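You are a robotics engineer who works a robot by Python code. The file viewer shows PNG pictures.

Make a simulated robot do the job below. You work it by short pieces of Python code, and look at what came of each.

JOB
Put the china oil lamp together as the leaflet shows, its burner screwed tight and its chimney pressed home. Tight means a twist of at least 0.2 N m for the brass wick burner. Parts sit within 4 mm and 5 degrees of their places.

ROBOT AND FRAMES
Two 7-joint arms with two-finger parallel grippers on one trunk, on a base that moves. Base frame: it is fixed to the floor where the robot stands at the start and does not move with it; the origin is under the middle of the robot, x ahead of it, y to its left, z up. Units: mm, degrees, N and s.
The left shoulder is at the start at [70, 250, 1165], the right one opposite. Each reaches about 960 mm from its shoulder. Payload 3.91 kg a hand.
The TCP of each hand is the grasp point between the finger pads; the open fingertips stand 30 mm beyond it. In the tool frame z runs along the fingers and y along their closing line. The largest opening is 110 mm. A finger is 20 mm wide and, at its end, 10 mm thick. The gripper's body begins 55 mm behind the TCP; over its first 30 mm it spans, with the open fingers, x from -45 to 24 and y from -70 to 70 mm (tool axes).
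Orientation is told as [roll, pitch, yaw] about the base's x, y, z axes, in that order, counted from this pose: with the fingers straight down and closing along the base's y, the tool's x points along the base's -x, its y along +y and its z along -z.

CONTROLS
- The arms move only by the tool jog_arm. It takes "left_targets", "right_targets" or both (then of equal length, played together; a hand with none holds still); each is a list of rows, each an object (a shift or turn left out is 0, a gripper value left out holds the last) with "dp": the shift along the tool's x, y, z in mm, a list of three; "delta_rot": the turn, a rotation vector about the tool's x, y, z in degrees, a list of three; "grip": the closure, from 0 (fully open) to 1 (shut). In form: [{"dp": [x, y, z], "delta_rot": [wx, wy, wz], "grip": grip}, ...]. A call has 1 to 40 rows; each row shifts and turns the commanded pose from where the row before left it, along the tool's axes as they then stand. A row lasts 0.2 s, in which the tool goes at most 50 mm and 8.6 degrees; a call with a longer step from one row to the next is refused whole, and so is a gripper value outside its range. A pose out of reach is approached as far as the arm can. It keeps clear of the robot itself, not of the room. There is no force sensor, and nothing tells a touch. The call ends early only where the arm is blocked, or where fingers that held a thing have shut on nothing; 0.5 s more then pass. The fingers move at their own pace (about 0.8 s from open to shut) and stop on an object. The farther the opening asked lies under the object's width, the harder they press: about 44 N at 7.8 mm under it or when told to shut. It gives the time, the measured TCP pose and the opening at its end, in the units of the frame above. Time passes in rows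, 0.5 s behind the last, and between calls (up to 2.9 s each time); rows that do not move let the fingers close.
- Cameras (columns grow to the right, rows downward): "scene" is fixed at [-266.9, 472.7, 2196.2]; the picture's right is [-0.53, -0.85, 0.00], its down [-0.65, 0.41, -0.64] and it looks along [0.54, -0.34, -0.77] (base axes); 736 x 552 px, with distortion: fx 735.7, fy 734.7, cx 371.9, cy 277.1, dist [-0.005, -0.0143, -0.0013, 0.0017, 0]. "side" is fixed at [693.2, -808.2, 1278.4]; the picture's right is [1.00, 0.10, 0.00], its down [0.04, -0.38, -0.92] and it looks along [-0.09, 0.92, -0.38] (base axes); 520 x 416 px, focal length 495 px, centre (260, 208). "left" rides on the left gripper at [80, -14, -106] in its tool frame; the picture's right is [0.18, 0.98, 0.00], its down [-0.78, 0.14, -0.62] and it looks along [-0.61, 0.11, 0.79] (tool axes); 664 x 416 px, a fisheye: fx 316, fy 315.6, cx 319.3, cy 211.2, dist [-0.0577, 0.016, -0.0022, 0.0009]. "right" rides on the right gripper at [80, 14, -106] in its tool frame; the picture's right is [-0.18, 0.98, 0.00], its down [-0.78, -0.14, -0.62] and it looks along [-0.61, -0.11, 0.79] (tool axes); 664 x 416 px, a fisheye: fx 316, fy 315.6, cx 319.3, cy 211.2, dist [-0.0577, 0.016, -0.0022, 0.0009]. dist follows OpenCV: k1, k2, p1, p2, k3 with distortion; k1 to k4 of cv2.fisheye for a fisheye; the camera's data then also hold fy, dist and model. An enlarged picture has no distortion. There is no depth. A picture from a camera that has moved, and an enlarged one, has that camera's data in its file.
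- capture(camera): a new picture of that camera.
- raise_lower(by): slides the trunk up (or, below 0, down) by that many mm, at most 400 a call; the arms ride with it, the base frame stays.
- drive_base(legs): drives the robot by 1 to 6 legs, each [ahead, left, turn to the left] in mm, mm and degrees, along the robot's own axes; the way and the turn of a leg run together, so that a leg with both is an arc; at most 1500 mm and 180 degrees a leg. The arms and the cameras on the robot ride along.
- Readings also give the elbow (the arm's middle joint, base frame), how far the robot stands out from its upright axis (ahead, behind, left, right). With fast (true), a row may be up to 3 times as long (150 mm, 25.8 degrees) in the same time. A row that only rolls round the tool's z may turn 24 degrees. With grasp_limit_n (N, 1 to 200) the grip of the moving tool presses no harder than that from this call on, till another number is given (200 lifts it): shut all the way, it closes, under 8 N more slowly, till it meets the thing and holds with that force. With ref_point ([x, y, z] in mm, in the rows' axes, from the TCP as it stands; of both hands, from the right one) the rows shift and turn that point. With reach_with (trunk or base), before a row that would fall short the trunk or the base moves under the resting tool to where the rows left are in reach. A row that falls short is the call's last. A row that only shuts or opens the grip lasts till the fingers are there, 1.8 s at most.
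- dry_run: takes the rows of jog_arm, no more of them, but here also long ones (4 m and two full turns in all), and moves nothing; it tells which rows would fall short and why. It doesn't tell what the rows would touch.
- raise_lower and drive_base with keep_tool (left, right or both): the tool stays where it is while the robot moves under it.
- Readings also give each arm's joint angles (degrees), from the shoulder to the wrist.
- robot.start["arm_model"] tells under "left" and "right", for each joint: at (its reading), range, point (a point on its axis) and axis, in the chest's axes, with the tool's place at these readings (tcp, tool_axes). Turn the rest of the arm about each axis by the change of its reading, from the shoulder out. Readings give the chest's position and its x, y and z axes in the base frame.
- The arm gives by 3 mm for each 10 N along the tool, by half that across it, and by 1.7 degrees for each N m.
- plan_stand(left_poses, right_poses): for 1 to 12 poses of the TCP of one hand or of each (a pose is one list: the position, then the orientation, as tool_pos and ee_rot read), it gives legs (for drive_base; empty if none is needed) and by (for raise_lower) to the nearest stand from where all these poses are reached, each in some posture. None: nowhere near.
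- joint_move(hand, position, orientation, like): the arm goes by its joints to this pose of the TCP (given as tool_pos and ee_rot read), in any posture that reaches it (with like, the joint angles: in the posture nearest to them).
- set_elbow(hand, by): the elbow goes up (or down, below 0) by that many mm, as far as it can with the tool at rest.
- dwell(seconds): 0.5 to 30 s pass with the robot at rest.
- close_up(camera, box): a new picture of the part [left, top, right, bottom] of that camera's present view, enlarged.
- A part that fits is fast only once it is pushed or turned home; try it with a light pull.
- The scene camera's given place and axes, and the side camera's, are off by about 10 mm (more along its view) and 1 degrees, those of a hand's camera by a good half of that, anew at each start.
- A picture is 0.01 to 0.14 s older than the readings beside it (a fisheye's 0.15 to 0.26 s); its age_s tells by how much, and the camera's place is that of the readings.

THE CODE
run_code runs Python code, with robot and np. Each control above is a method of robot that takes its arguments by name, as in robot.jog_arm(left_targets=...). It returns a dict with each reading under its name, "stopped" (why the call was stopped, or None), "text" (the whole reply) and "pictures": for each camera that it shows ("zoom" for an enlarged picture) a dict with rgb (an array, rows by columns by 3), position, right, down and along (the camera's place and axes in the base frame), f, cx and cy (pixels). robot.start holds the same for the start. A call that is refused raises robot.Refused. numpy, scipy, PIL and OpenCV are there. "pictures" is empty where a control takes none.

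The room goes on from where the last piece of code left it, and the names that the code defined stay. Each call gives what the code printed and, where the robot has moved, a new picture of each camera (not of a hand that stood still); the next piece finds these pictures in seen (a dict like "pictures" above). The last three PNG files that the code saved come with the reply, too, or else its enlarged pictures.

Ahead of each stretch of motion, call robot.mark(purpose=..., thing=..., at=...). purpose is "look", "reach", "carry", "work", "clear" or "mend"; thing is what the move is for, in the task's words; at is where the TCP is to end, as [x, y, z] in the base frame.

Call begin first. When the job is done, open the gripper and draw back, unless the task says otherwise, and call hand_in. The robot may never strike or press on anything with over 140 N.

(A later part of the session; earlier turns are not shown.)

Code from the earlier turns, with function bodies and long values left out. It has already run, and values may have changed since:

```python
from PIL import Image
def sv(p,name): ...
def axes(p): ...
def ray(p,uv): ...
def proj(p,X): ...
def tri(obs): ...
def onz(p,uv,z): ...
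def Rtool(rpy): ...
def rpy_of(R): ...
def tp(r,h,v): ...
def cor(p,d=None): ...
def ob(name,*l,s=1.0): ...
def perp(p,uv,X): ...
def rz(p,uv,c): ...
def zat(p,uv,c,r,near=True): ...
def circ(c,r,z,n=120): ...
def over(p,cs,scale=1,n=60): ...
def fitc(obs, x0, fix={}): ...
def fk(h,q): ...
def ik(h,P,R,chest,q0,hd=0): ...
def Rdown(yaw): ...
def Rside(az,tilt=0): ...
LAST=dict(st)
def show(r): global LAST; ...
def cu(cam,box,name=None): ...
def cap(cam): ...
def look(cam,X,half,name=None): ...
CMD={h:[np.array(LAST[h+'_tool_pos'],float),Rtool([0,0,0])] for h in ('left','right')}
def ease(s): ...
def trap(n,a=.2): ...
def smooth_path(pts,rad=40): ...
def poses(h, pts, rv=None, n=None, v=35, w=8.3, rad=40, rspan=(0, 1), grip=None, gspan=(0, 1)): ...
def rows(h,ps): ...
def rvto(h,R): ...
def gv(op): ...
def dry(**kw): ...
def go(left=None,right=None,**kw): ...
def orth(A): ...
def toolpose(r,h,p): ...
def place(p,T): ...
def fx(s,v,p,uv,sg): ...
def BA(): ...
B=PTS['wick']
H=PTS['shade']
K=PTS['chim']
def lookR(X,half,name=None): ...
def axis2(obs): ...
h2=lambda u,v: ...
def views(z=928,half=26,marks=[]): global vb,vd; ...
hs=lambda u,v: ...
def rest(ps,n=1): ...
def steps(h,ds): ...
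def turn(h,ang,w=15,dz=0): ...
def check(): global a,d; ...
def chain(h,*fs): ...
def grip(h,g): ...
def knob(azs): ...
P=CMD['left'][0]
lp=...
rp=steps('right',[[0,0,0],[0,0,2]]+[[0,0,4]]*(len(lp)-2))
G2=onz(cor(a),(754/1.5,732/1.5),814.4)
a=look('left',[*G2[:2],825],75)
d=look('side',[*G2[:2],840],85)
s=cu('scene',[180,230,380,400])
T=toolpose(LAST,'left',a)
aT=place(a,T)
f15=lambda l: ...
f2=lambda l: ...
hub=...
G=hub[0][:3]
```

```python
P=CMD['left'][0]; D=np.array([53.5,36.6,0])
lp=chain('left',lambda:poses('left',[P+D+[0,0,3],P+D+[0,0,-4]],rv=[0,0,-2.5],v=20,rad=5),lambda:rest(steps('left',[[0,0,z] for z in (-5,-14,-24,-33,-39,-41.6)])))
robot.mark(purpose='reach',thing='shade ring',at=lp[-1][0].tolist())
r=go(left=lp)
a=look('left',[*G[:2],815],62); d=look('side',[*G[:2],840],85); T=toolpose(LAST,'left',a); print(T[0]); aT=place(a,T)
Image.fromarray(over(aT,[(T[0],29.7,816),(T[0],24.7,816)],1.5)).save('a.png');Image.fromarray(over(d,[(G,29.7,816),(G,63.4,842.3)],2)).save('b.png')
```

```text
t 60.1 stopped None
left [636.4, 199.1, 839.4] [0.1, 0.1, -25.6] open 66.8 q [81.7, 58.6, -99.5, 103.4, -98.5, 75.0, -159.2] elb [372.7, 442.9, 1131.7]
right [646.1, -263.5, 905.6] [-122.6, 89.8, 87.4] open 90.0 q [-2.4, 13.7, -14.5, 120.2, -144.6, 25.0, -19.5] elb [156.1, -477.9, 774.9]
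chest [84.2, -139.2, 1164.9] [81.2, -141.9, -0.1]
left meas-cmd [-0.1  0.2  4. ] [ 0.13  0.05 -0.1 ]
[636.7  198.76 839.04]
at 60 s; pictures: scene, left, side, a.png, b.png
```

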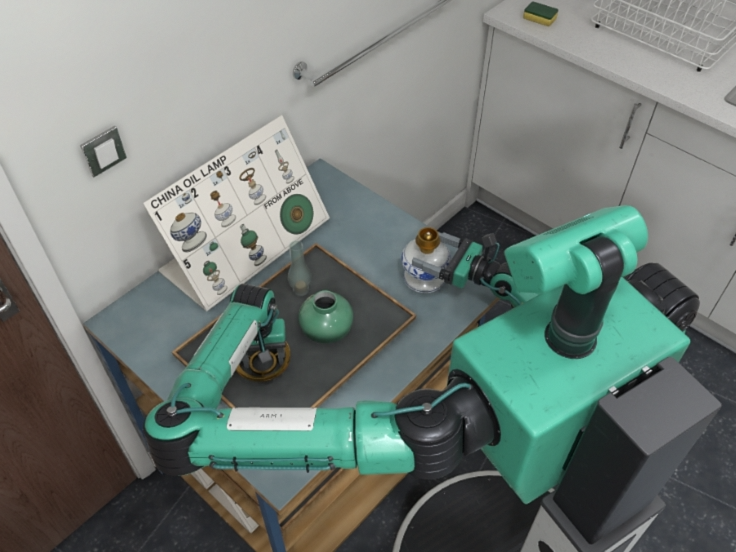

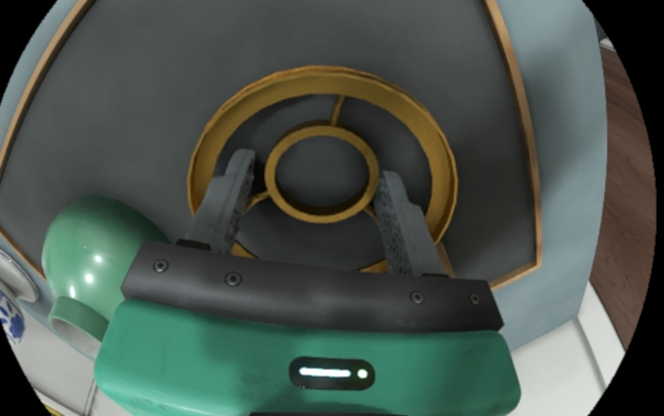

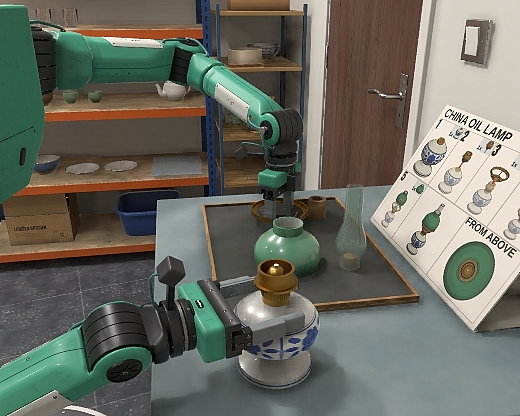

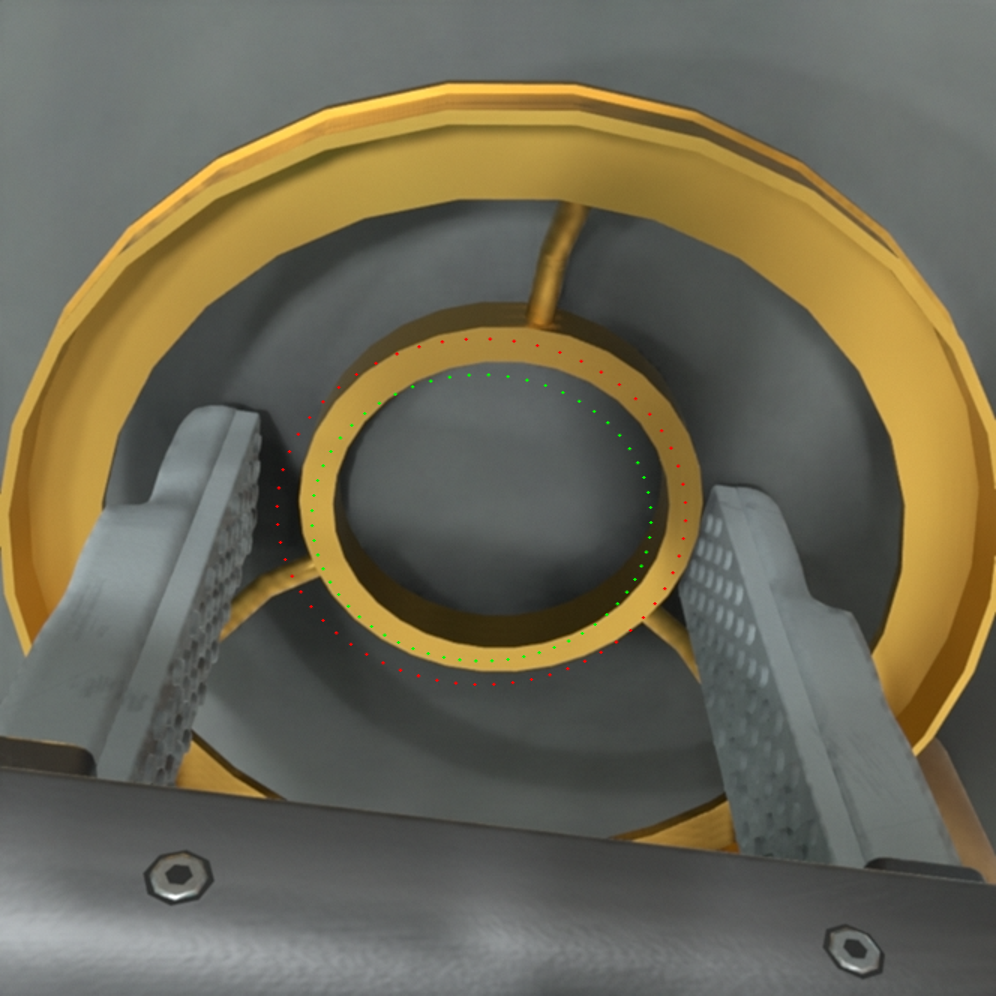

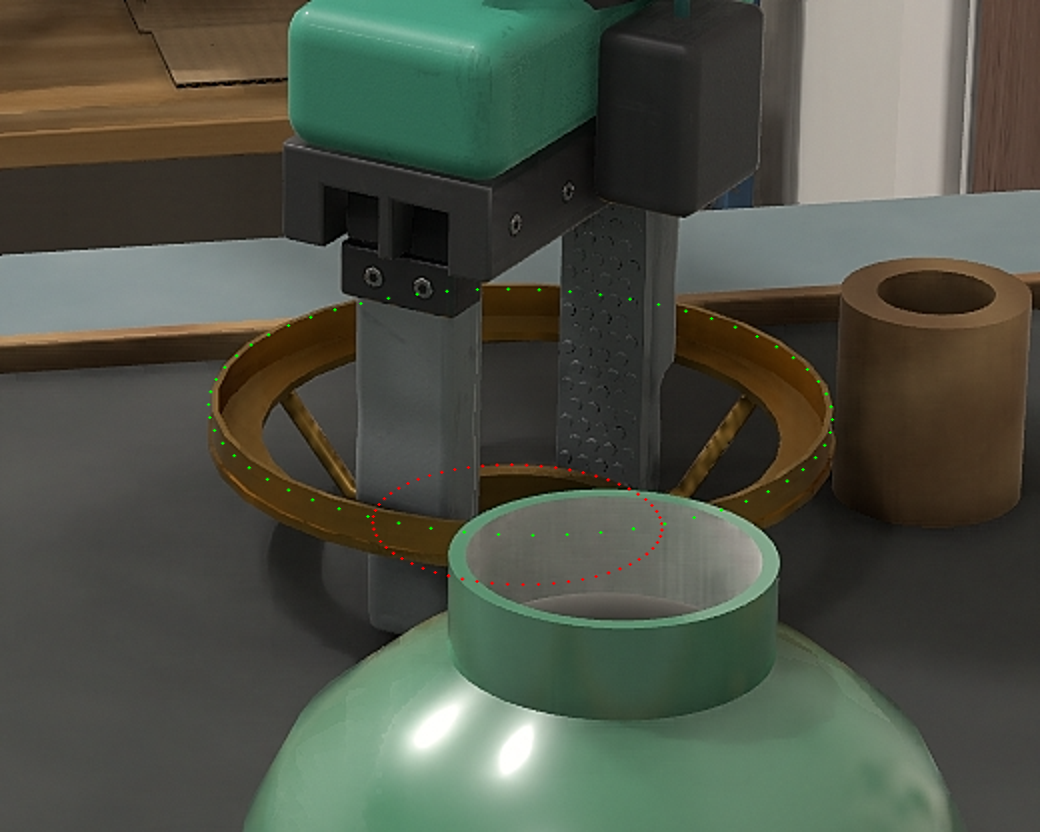

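```python
hub=fitc([(aT,f15([(300,500),(497,326),(702,500),(497,671),(360,375),(640,377),(357,619),(642,620)]))],[*G,29.7]);print(hub)
hub2=fitc([(aT,f15([(334,505),(497,361),(667,505),(497,648),(382,403),(616,403),(382,605),(618,605)]))],[*G,24.7],fix={3:24.7});print(hub2)
hub=fitc([(aT,f15([(300,500),(497,326),(702,500),(497,671),(360,375),(640,377),(357,619),(642,620)]))],[*G,29.7],fix={3:29.7});print(hub)
print(proj(cor(d),[T[0]+T[1]@[s,-33.4-8,30] for s in (10,-10)])*2)
p=cap('right'); RT=toolpose(LAST,'right',p); RT=((RT[0]+np.array([645.9,-263.6,905.5]))/2,RT[1])
views(z=945,half=34,marks=[((661,-255.1),23.3,954),((661,-255.1),20.3,954),((661,-255.1),28.1,936)])
```

```text
(array([552.36, 223.41, 950.35,  -0.  ]), 2.4266678166397077e-07)
(array([637.15, 201.49, 812.81,  24.7 ]), 0.14085186868080518)
(array([637.25, 201.51, 812.72,  29.7 ]), 0.15451800925849096)
[[367.27 619.45]
 [453.67 642.56]]
at 60 s; pictures: a.png
```

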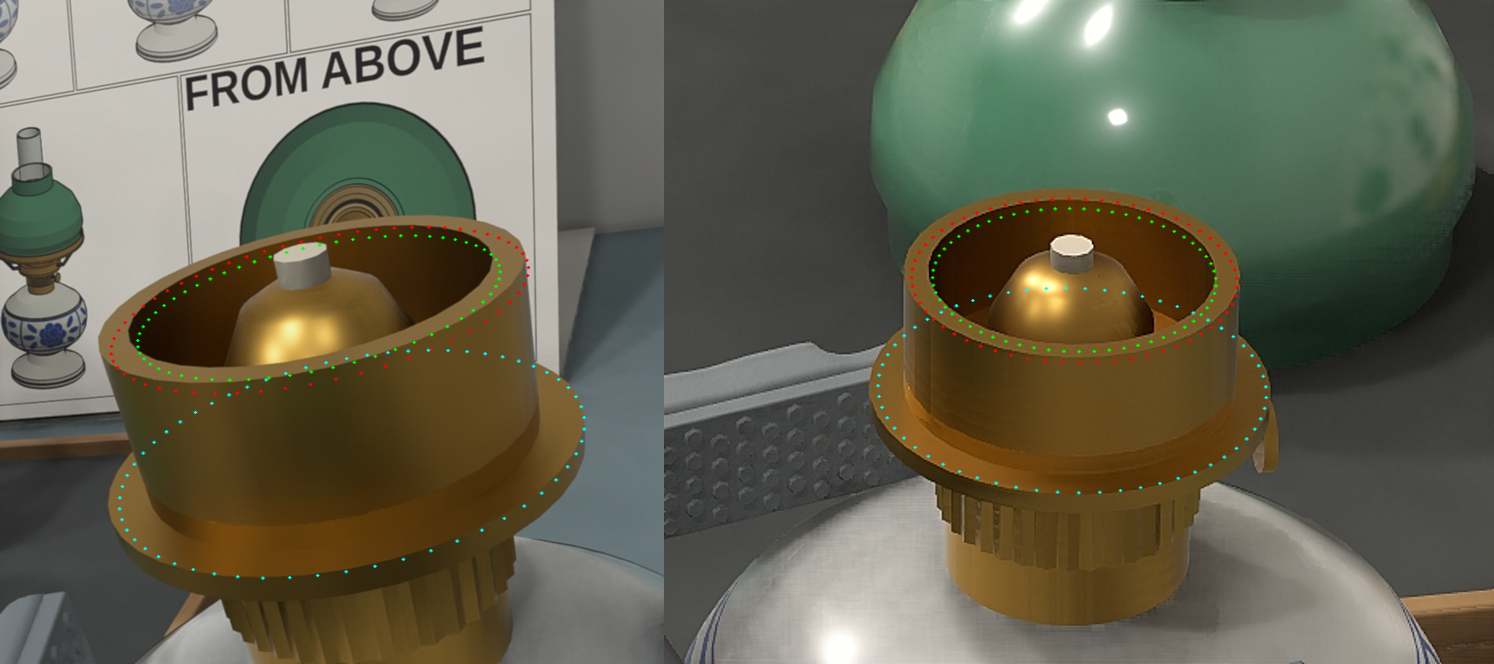

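```python
cup=fitc([(vb,[(99,345),(526,255),(190,382),(320,364),(450,317),(420,214),(290,230),(170,277)]),(vd,[hs(904,270),hs(1240,277),hs(1072,189),hs(1072,357),hs(950,328),hs(1195,332),hs(960,209),hs(1185,213)])],[661,-255,955,23.3]);print(cup)
print(fitc([(vb,[(129,337),(494,257),(200,367),(320,349),(440,307),(410,225),(180,287)]),(vd,[hs(927,270),hs(1216,275),hs(1072,199),hs(1072,343)])],[661,-255,955,20.3]))
print(axis2([(vb,(99,345),(526,255)),(vd,hs(904,270),hs(1240,277))]))
U=cup[0][:3]
lp=chain('left',lambda:steps('left',[[.6,2.4,0]]),lambda:grip('left',1))
robot.mark(purpose='reach',thing='shade ring',at=lp[-1][0].tolist())
r=go(left=lp,grasp_limit_n=15)
if 55<r['left_opening']<61:
    P=CMD['left'][0]; E=np.array([U[0],U[1]-.3,991.])
    lp=chain('left',lambda:steps('left',[[0,0,4]]),lambda:poses('left',[[P[0],P[1],985],E+[0,0,32],E+[0,0,3]],rad=[90,25],v=38),lambda:rest(steps('left',[[0,0,-3]]),2))
    robot.mark(purpose='carry',thing='shade ring',at=lp[-1][0].tolist())
    r=go(left=lp)
    views(z=958,half=36,marks=[(U,cup[0][3],U[2])])
    a=cu('left',[245,95,395,245],'b.png')
```

```text
(array([ 660.74, -254.93,  955.36,   23.81]), 0.3785166821446553)
(array([ 660.68, -254.74,  955.41,   20.38]), 0.4131547704450651)
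(array([ 660.64, -254.77]), [23.66, 24.05], array([ 0., -0.]))
t 61.1 stopped None
left [637.5, 201.3, 837.7] [-0.2, 0.2, -25.3] open 59.4 q [81.6, 58.7, -99.5, 103.0, -98.2, 74.9, -159.7] elb [371.5, 442.2, 1130.3]
right [646.1, -263.5, 905.6] [-122.9, 89.7, 87.1] open 90.0 q [-2.4, 13.7, -14.5, 120.2, -144.6, 25.0, -19.5] elb [155.9, -477.0, 774.9]
chest [84.2, -139.2, 1164.9] [81.2, -141.9, -0.1]
left meas-cmd [0.4 0.  2.3] [-0.09  0.27  0.2 ]
t 66.6 stopped None
left [661.8, -254.1, 992.5] [-0.1, 0.2, -25.3] open 59.4 q [93.5, 1.4, -91.6, 77.7, -86.2, 89.3, -129.2] elb [554.3, 98.2, 1186.7]
right [646.2, -263.6, 905.7] [-124.3, 89.5, 85.6] open 90.0 q [-2.4, 13.7, -14.6, 120.3, -144.6, 25.0, -19.5] elb [156.6, -478.3, 773.2]
chest [84.4, -141.0, 1166.5] [81.2, -141.9, -0.1]
left meas-cmd [1.06 1.13 1.5 ] [-0.    0.22  0.2 ]
at 67 s; pictures: scene, left, side, a.png, b.png
```

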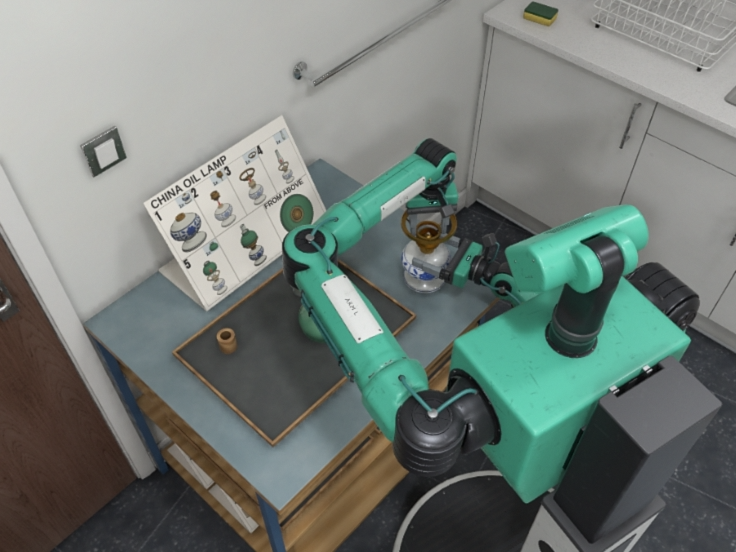

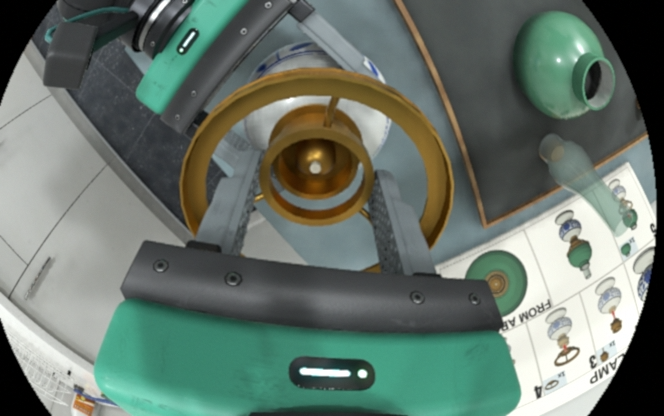

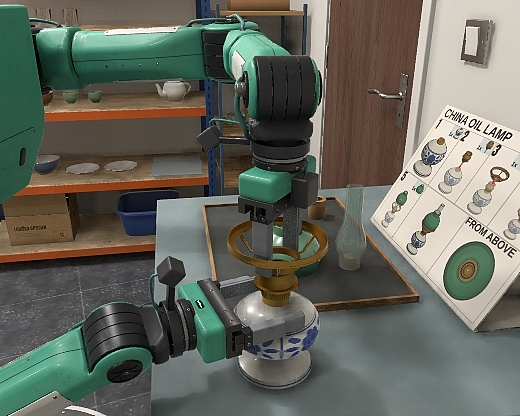

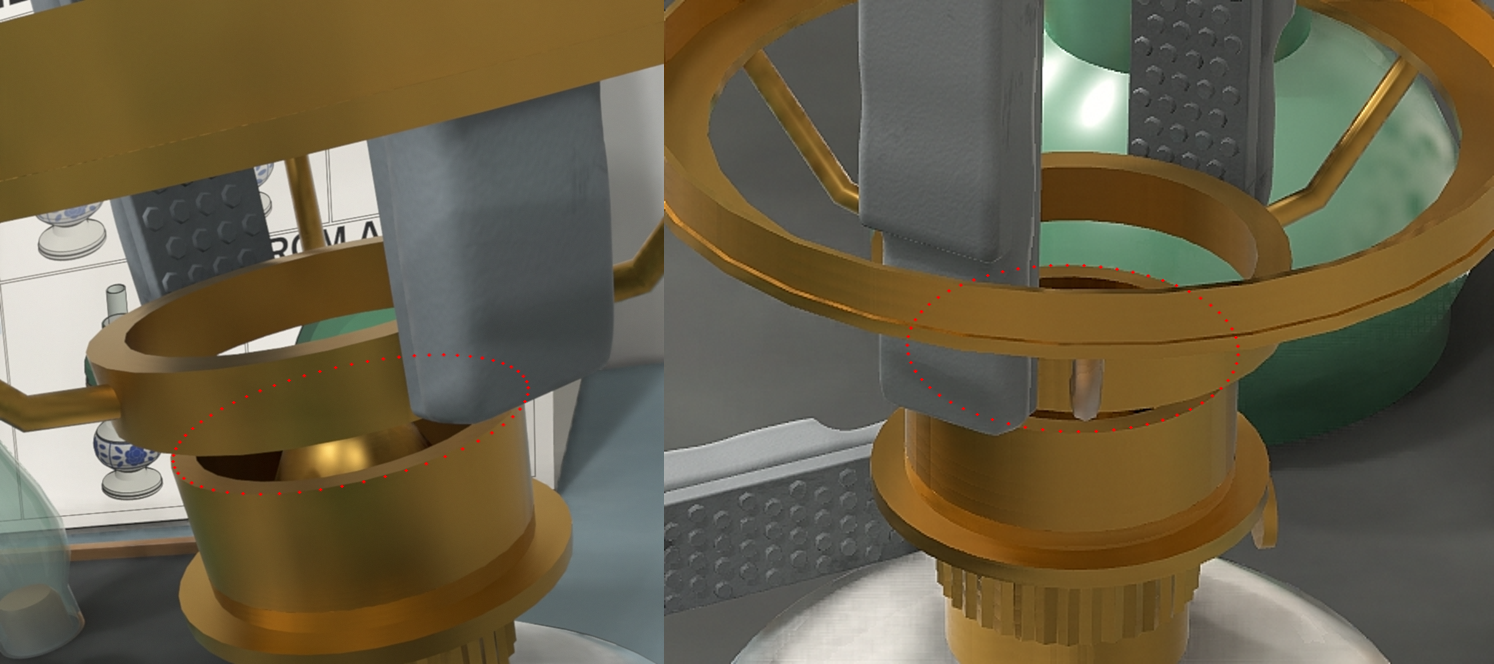

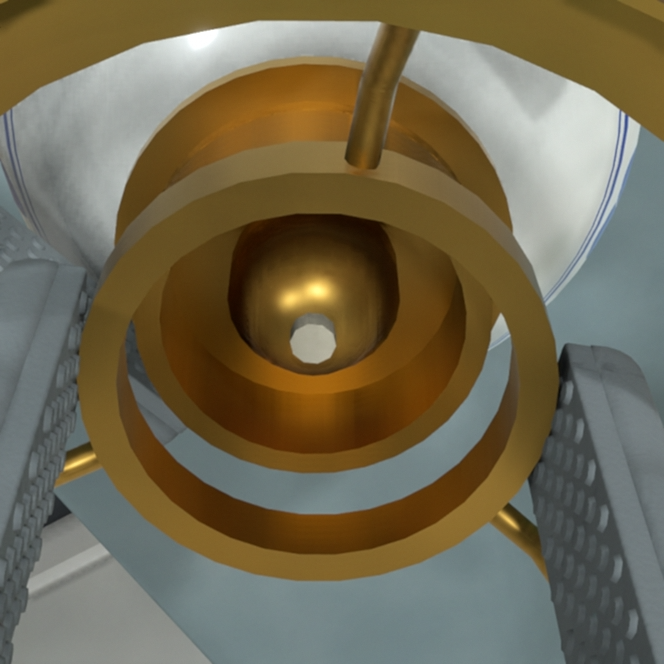

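```python
hb=fitc([(vb,[(86,350),(180,373),(300,358),(390,337),(200,283),(350,243),(130,310)]),(vd,[hs(1100,152),hs(1200,173),hs(1291,262),hs(873,250),hs(1260,206)])],[*U[:2],969,29.7],fix={3:29.6});print('hub',hb)
print('hub in',fitc([(vb,[(125,342),(190,358),(300,346),(390,325),(200,294),(350,253)]),(vd,[hs(1100,167),hs(1200,191),hs(1256,258)])],[*U[:2],969,24.7],fix={3:24.65}))
print('cup',axis2([(vb,(180,490),(526,440)),(vd,hs(905,430),hs(1238,430))]))
T=toolpose(LAST,'left',a);aT=place(a,T)
print('L hub',fitc([(aT,[(80,380),(320,172),(558,380),(320,580),(160,228),(480,226),(150,518),(490,519)])],[*U[:2],969,29.7],fix={3:29.4}))
print('L cup',fitc([(aT,[(133,325),(312,471),(493,320),(190,431),(440,428)])],[*U,23.8],fix={3:23.6}), onz(cor(aT),(313,344),960.5))
```

```text
hub (array([ 661.73, -253.98,  970.67,   29.6 ]), 0.16160582048645294)
hub in (array([ 662.07, -253.33,  970.39,   24.65]), 0.2764493075827948)
cup (array([ 660.76, -254.26]), [23.58, 24.17], array([0., 0.]))
L hub (array([ 661.26, -254.18,  970.14,   29.4 ]), 0.14515261213884803)
L cup (array([ 658.89, -254.57,  956.2 ,   23.6 ]), 0.1231791732205738) [ 658.89 -254.49  960.5 ]
at 67 s; pictures: none, as the robot has not moved
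```

```python
lp=rest(steps('left',[[-1.15,-.8,z] for z in (-1.5,-4,-6.5,-9)]),1)
robot.mark(purpose='carry',thing='shade ring',at=lp[-1][0].tolist())
r=go(left=lp)
views(z=955,half=36,marks=[(U,29.6,961.5)])
a=cu('left',[245,95,395,245],'b.png')
```

```text
t 67.6 stopped None
left [660.6, -256.7, 984.6] [-0.1, 0.2, -25.3] open 59.4 q [92.8, 1.3, -92.1, 78.0, -86.8, 88.6, -128.8] elb [552.8, 100.5, 1183.5]
right [646.2, -263.6, 905.7] [-123.4, 89.6, 86.8] open 90.0 q [-2.4, 13.7, -14.6, 120.3, -144.6, 25.0, -19.5] elb [156.6, -478.3, 773.2]
chest [84.4, -141.1, 1166.5] [81.2, -141.8, -0.1]
left meas-cmd [ 1.01 -0.67  2.6 ] [-0.    0.22  0.2 ]
at 68 s; pictures: scene, left, side, a.png, b.png
```

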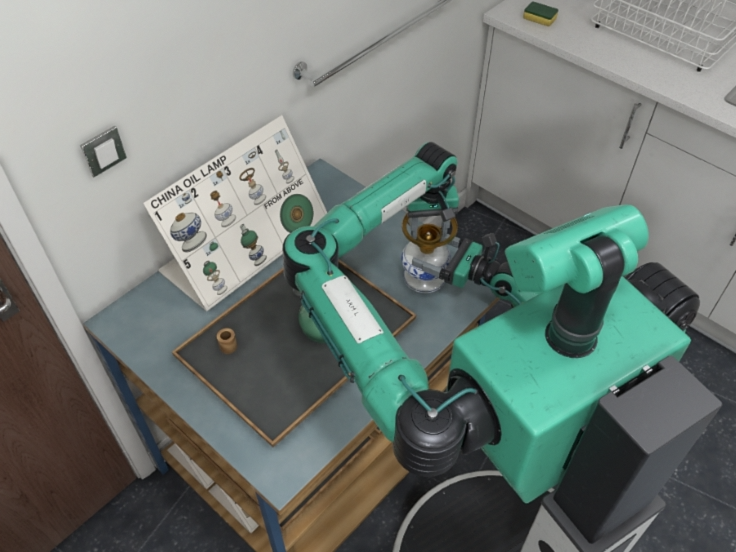

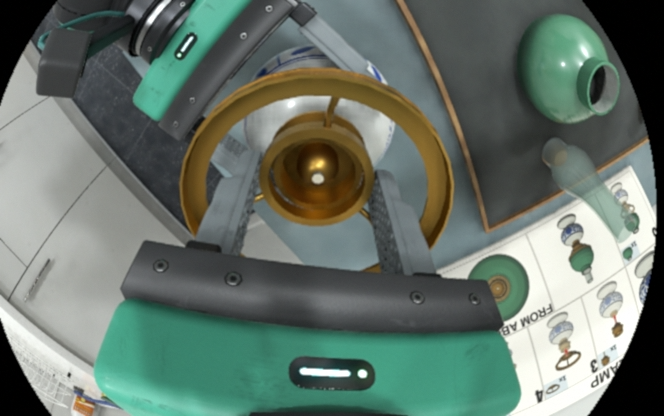

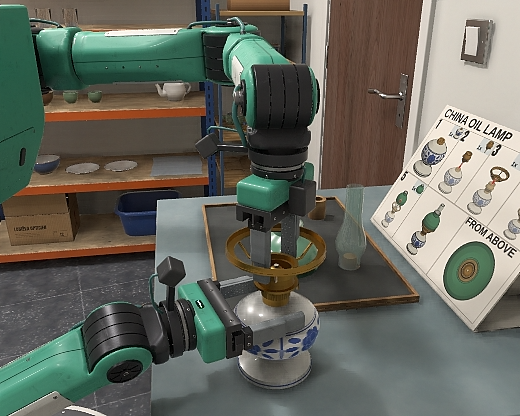

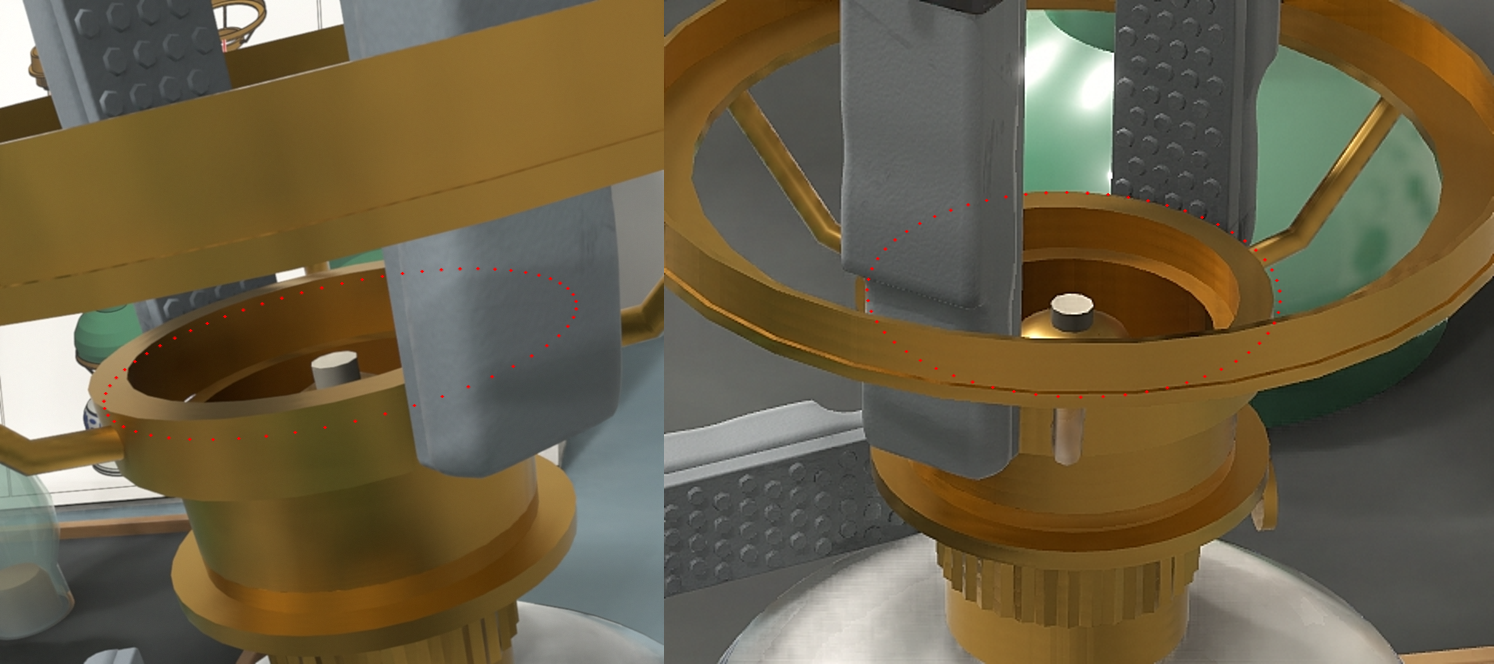

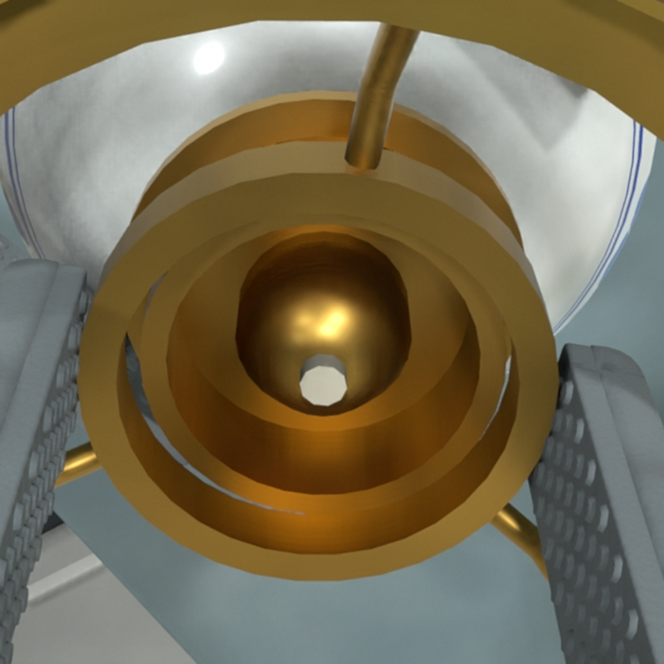

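```python
lp=rest(steps('left',[[.5,.3,z] for z in (-3,-7.5,-12,-14.5,-16)]),1)
robot.mark(purpose='carry',thing='shade ring',at=lp[-1][0].tolist())
r=go(left=lp)
views(z=945,half=36,marks=[(U,29.6,946.5)])
a=cu('left',[245,95,395,245],'b.png')
```

```text
t 68.9 stopped None
left [660.6, -255.7, 968.1] [-0.1, 0.2, -25.3] open 59.4 q [91.6, 1.2, -93.0, 77.8, -87.8, 87.5, -129.0] elb [553.4, 98.4, 1174.3]
right [646.2, -263.7, 905.7] [-121.8, 89.6, 88.2] open 90.0 q [-2.4, 13.7, -14.6, 120.3, -144.6, 25.0, -19.5] elb [156.6, -478.3, 773.2]
chest [84.4, -141.0, 1166.5] [81.2, -141.9, -0.1]
left meas-cmd [0.51 0.03 2.1 ] [-0.    0.22  0.2 ]
at 69 s; pictures: scene, left, side, a.png, b.png
```

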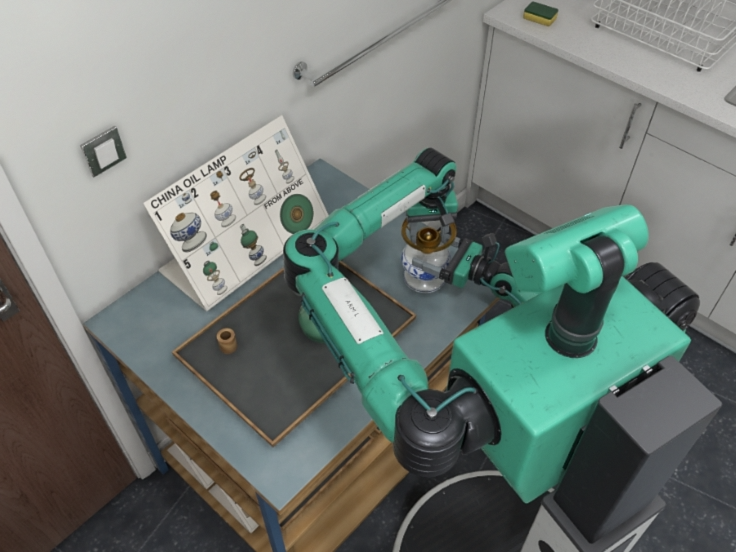

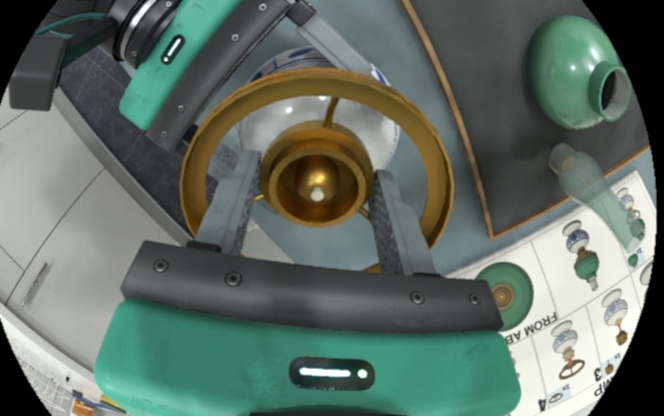

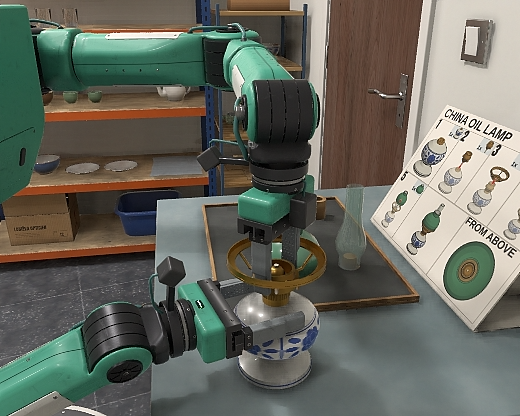

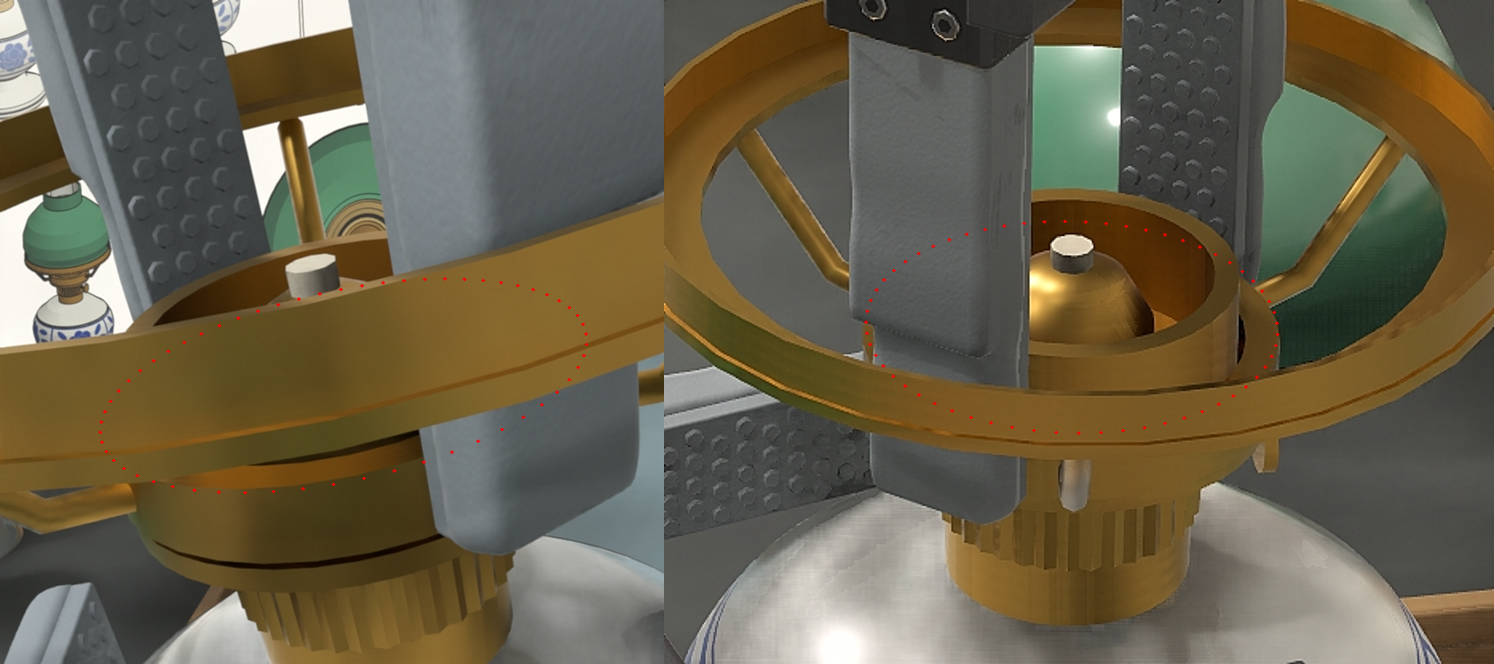

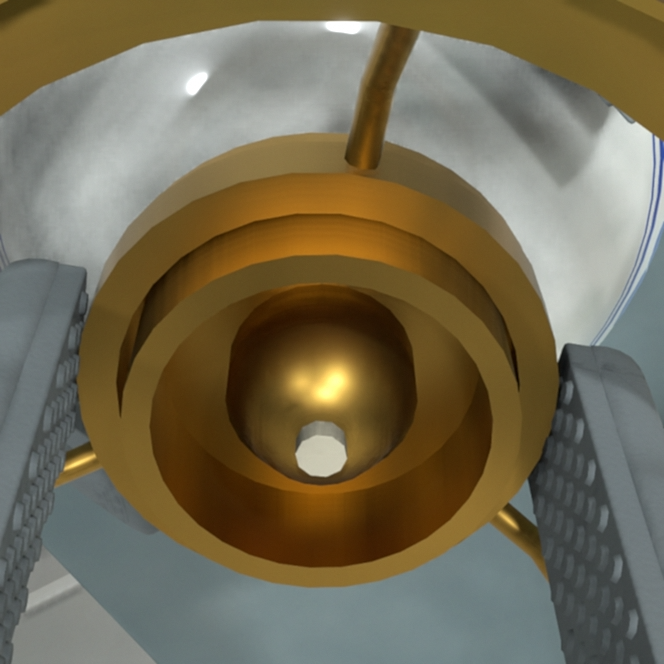

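```python
lp=chain('left',lambda:steps('left',[[0,0,-1.1]]),lambda:grip('left',gv(66)),lambda:steps('left',[[0,0,z] for z in (6,20,42)]))
robot.mark(purpose='clear',thing='shade ring',at=lp[-1][0].tolist())
r=go(left=lp)
P=CMD['left'][0]; E=np.array([K[0]-.3,K[1],953.])
lp=chain('left',lambda:poses('left',[P+[0,0,38],E+[0,0,92],E+[0,0,3]],rad=[30,45],v=36),lambda:rest(steps('left',[[0,0,-3]]),2))
print(np.array([p[0] for p in lp]))
robot.mark(purpose='reach',thing='chimney',at=lp[-1][0].tolist())
r=go(left=lp)
views(z=945,half=36,marks=[(U,29.6,946.5)])
a=look('left',[*K[:2],950],55); d=look('side',[*K[:2],900],110); T=toolpose(LAST,'left',a); print(T[0]); aT=place(a,T)
Image.fromarray(over(aT,[(T[0],16,966.3)],1)).save('b.png');Image.fromarray(over(d,[(K,16,966.3),(K,20,806)],2)).save('c.png')
```

```text
t 70.6 stopped None
left [660.3, -255.1, 1009.4] [0.0, 0.3, -25.6] open 66.4 q [94.6, 1.2, -90.7, 77.5, -85.3, 90.5, -129.2] elb [551.5, 100.5, 1196.2]
right [646.2, -263.7, 905.7] [-120.9, 89.6, 89.3] open 89.6 q [-2.4, 13.7, -14.6, 120.2, -144.6, 25.0, -19.4] elb [156.6, -478.3, 773.2]
chest [84.3, -141.1, 1166.5] [81.2, -141.9, -0.1]
left meas-cmd [0.21 0.63 2.5 ] [ 0.13  0.27 -0.1 ]
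[[ 660.15 -255.59 1018.05]
 [ 663.66 -247.4  1038.8 ]
 [ 676.19 -218.2  1044.91]
 [ 689.58 -187.01 1044.92]
 [ 702.96 -155.82 1044.94]
 [ 716.35 -124.62 1044.95]
 [ 729.73  -93.43 1044.96]
 [ 743.12  -62.24 1044.97]
 [ 756.51  -31.04 1044.98]
 [ 769.85    0.04 1043.34]
 [ 779.87   23.4  1022.95]
 [ 781.51   27.23  990.43]
 [ 781.51   27.23  967.15]
 [ 781.51   27.23  956.  ]
 [ 781.51   27.23  953.  ]
 [ 781.51   27.23  953.  ]
 [ 781.51   27.23  953.  ]]
t 74.0 stopped None
left [782.3, 28.9, 955.1] [0.0, 0.2, -25.6] open 66.4 q [90.5, 28.5, -93.4, 75.4, -88.8, 87.1, -158.6] elb [511.5, 283.5, 1166.7]
right [646.1, -263.6, 905.7] [-121.4, 89.7, 88.5] open 89.6 q [-2.5, 13.7, -14.5, 120.4, -144.7, 25.1, -19.4] elb [156.6, -478.3, 773.2]
chest [86.3, -141.0, 1164.4] [81.2, -141.8, -0.1]
left meas-cmd [0.79 1.67 2.1 ] [ 0.09  0.18 -0.1 ]
[782.52  27.99 954.7 ]
at 74 s; pictures: scene, left, side, a.png, b.png, c.png
```

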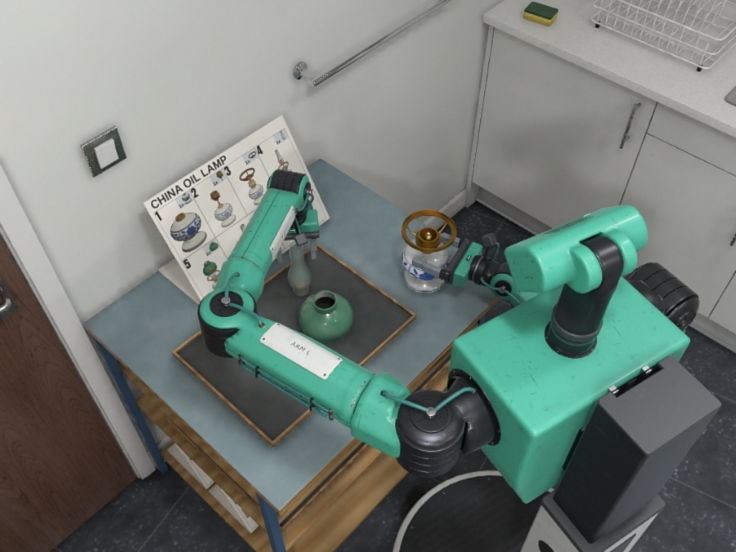

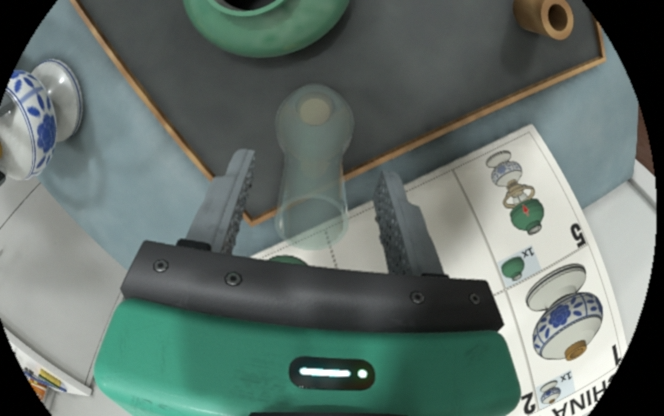

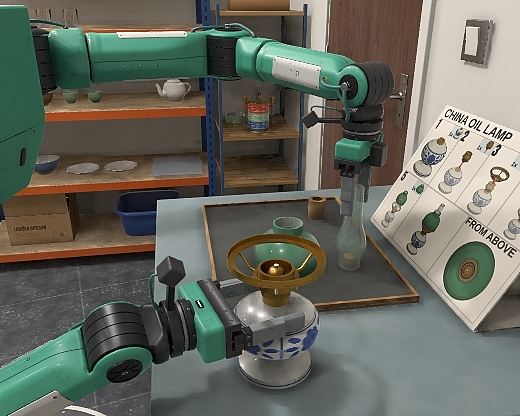

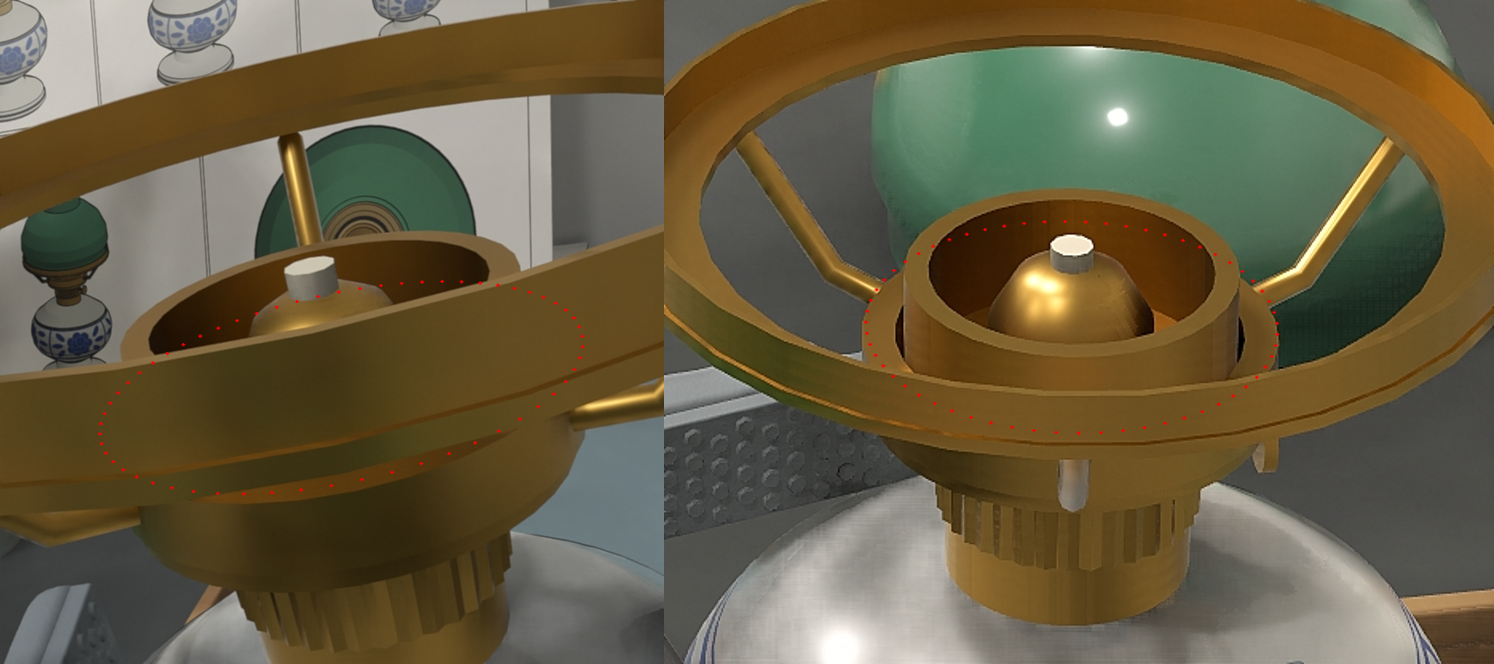

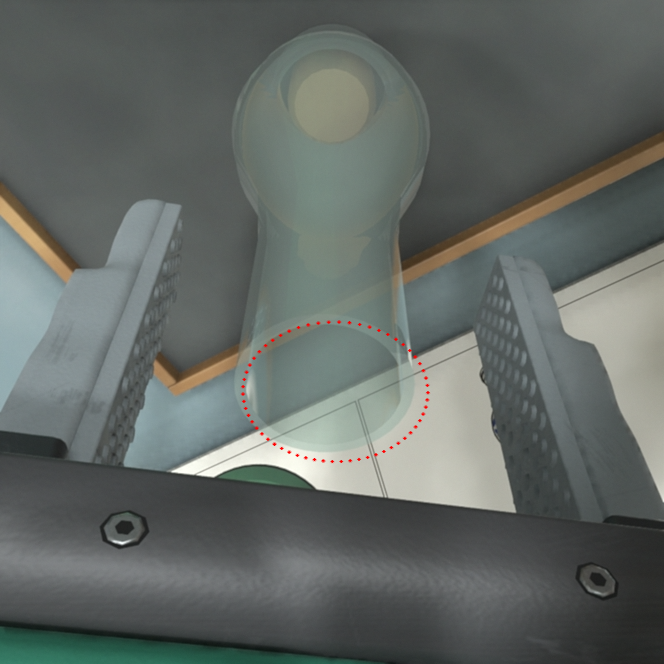

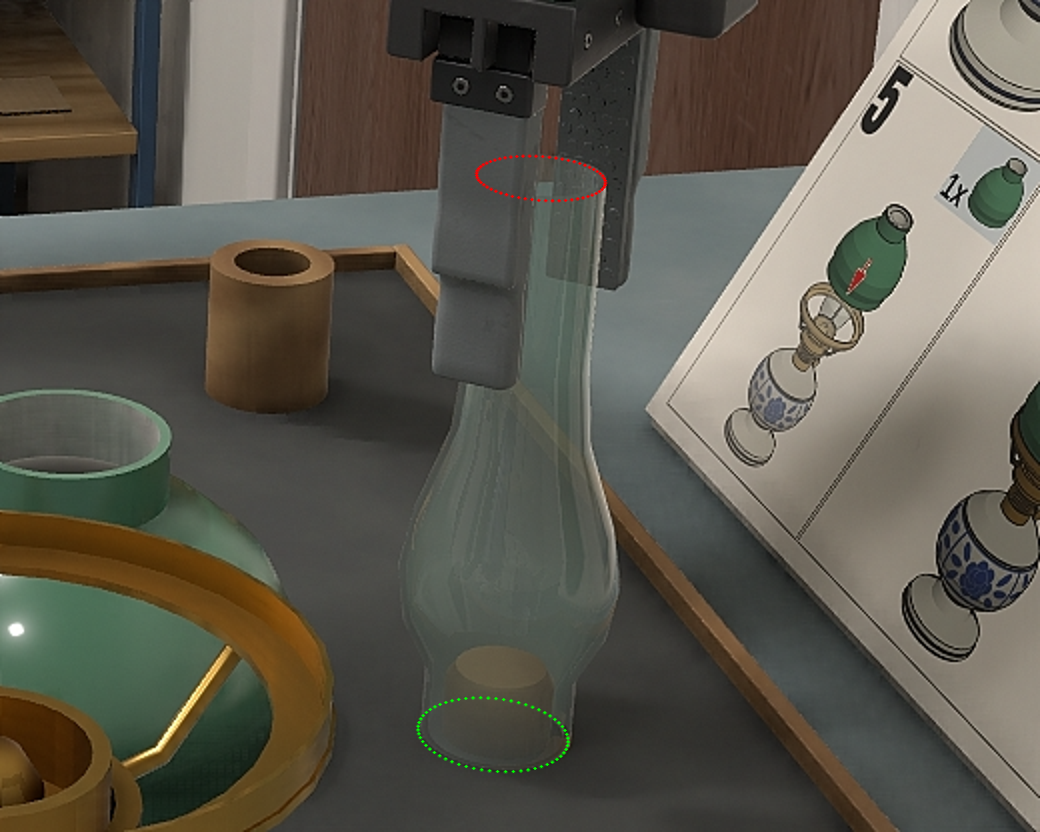

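```python
ch_=fitc([(aT,[(235,383),(325,316),(415,385),(325,451),(262,335),(388,337),(260,430),(390,431)])],[*K,16],fix={2:965.5});print(ch_)
D=np.r_[ch_[0][:2]-T[0][:2],0];print(D)
lp=chain('left',lambda:steps('left',[D*.85]),lambda:grip('left',1))
robot.mark(purpose='reach',thing='chimney',at=lp[-1][0].tolist())
r=go(left=lp,grasp_limit_n=25)
a0=cu('left',[235,75,395,260])
if 27<r['left_opening']<34:
    P=CMD['left'][0]; E=np.array([660.1,-255.7,1110.5])
    lp=chain('left',lambda:steps('left',[[0,0,4]]),lambda:poses('left',[[P[0],P[1],1110],E+[25,58,42],E+[0,0,36],E+[0,0,3]],rad=[100,30,22],v=36),lambda:rest(steps('left',[[0,0,-3]]),2))
    print(np.array([p[0] for p in lp])); dry(left=lp)
    robot.mark(purpose='carry',thing='chimney',at=lp[-1][0].tolist())
    r=go(left=lp)
    views(z=972,half=34,marks=[(U,23.8,U[2]),(U,20,964)])
    a=cu('left',[235,75,395,260]); Image.fromarray(np.hstack([a0['rgb'],a['rgb']])).save('b.png')
    d=look('side',[*U[:2],1035],110); Image.fromarray(over(d,[(U,16,1124),(U,20,964)],2)).save('c.png')
```

```text
(array([781.01,  26.61, 965.5 ,  15.45]), 0.08374380596746855)
[-1.51 -1.38  0.  ]
t 76.1 stopped None
left [782.3, 26.3, 953.4] [-0.2, 0.1, -25.4] open 33.3 q [90.4, 28.7, -93.3, 75.9, -88.8, 86.9, -158.2] elb [512.3, 286.4, 1169.0]
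right [646.1, -263.6, 905.6] [-125.7, 89.7, 84.4] open 89.7 q [-2.5, 13.7, -14.5, 120.4, -144.7, 25.1, -19.5] elb [156.6, -478.3, 773.2]
chest [86.3, -141.0, 1164.4] [81.2, -141.9, -0.1]
left meas-cmd [2.07 0.25 0.4 ] [-0.14  0.18  0.1 ]
[[ 780.23   26.05  957.  ]
 [ 780.23   26.05  968.3 ]
 [ 780.23   26.05  991.5 ]
 [ 779.95   25.39 1025.37]
 [ 777.06   18.61 1060.16]
 [ 770.      2.   1090.68]
 [ 759.09  -23.66 1112.57]
 [ 746.02  -54.42 1124.75]
 [ 732.3   -86.67 1131.41]
 [ 718.55 -119.02 1137.56]
 [ 704.79 -151.37 1143.7 ]
 [ 691.   -183.79 1149.36]
 [ 676.97 -216.54 1150.34]
 [ 663.86 -246.97 1144.79]
 [ 660.11 -255.69 1124.8 ]
 [ 660.1  -255.7  1113.5 ]
 [ 660.1  -255.7  1110.5 ]
 [ 660.1  -255.7  1110.5 ]
 [ 660.1  -255.7  1110.5 ]]
every row is in reach
t 80.0 stopped None
left [660.8, -256.7, 1113.1] [-0.1, 0.2, -25.4] open 33.3 q [103.6, 0.4, -87.3, 73.9, -77.5, 96.3, -130.9] elb [542.2, 94.0, 1258.6]
right [646.1, -263.6, 905.7] [-129.2, 89.7, 80.9] open 89.6 q [-2.4, 13.6, -14.6, 120.4, -144.7, 25.1, -19.5] elb [157.1, -477.2, 773.9]
chest [84.8, -140.1, 1164.4] [81.2, -141.9, -0.1]
left meas-cmd [ 0.7 -1.   2.6] [-0.    0.22  0.1 ]
at 80 s; pictures: scene, right, left, side, a.png, b.png, c.png
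```

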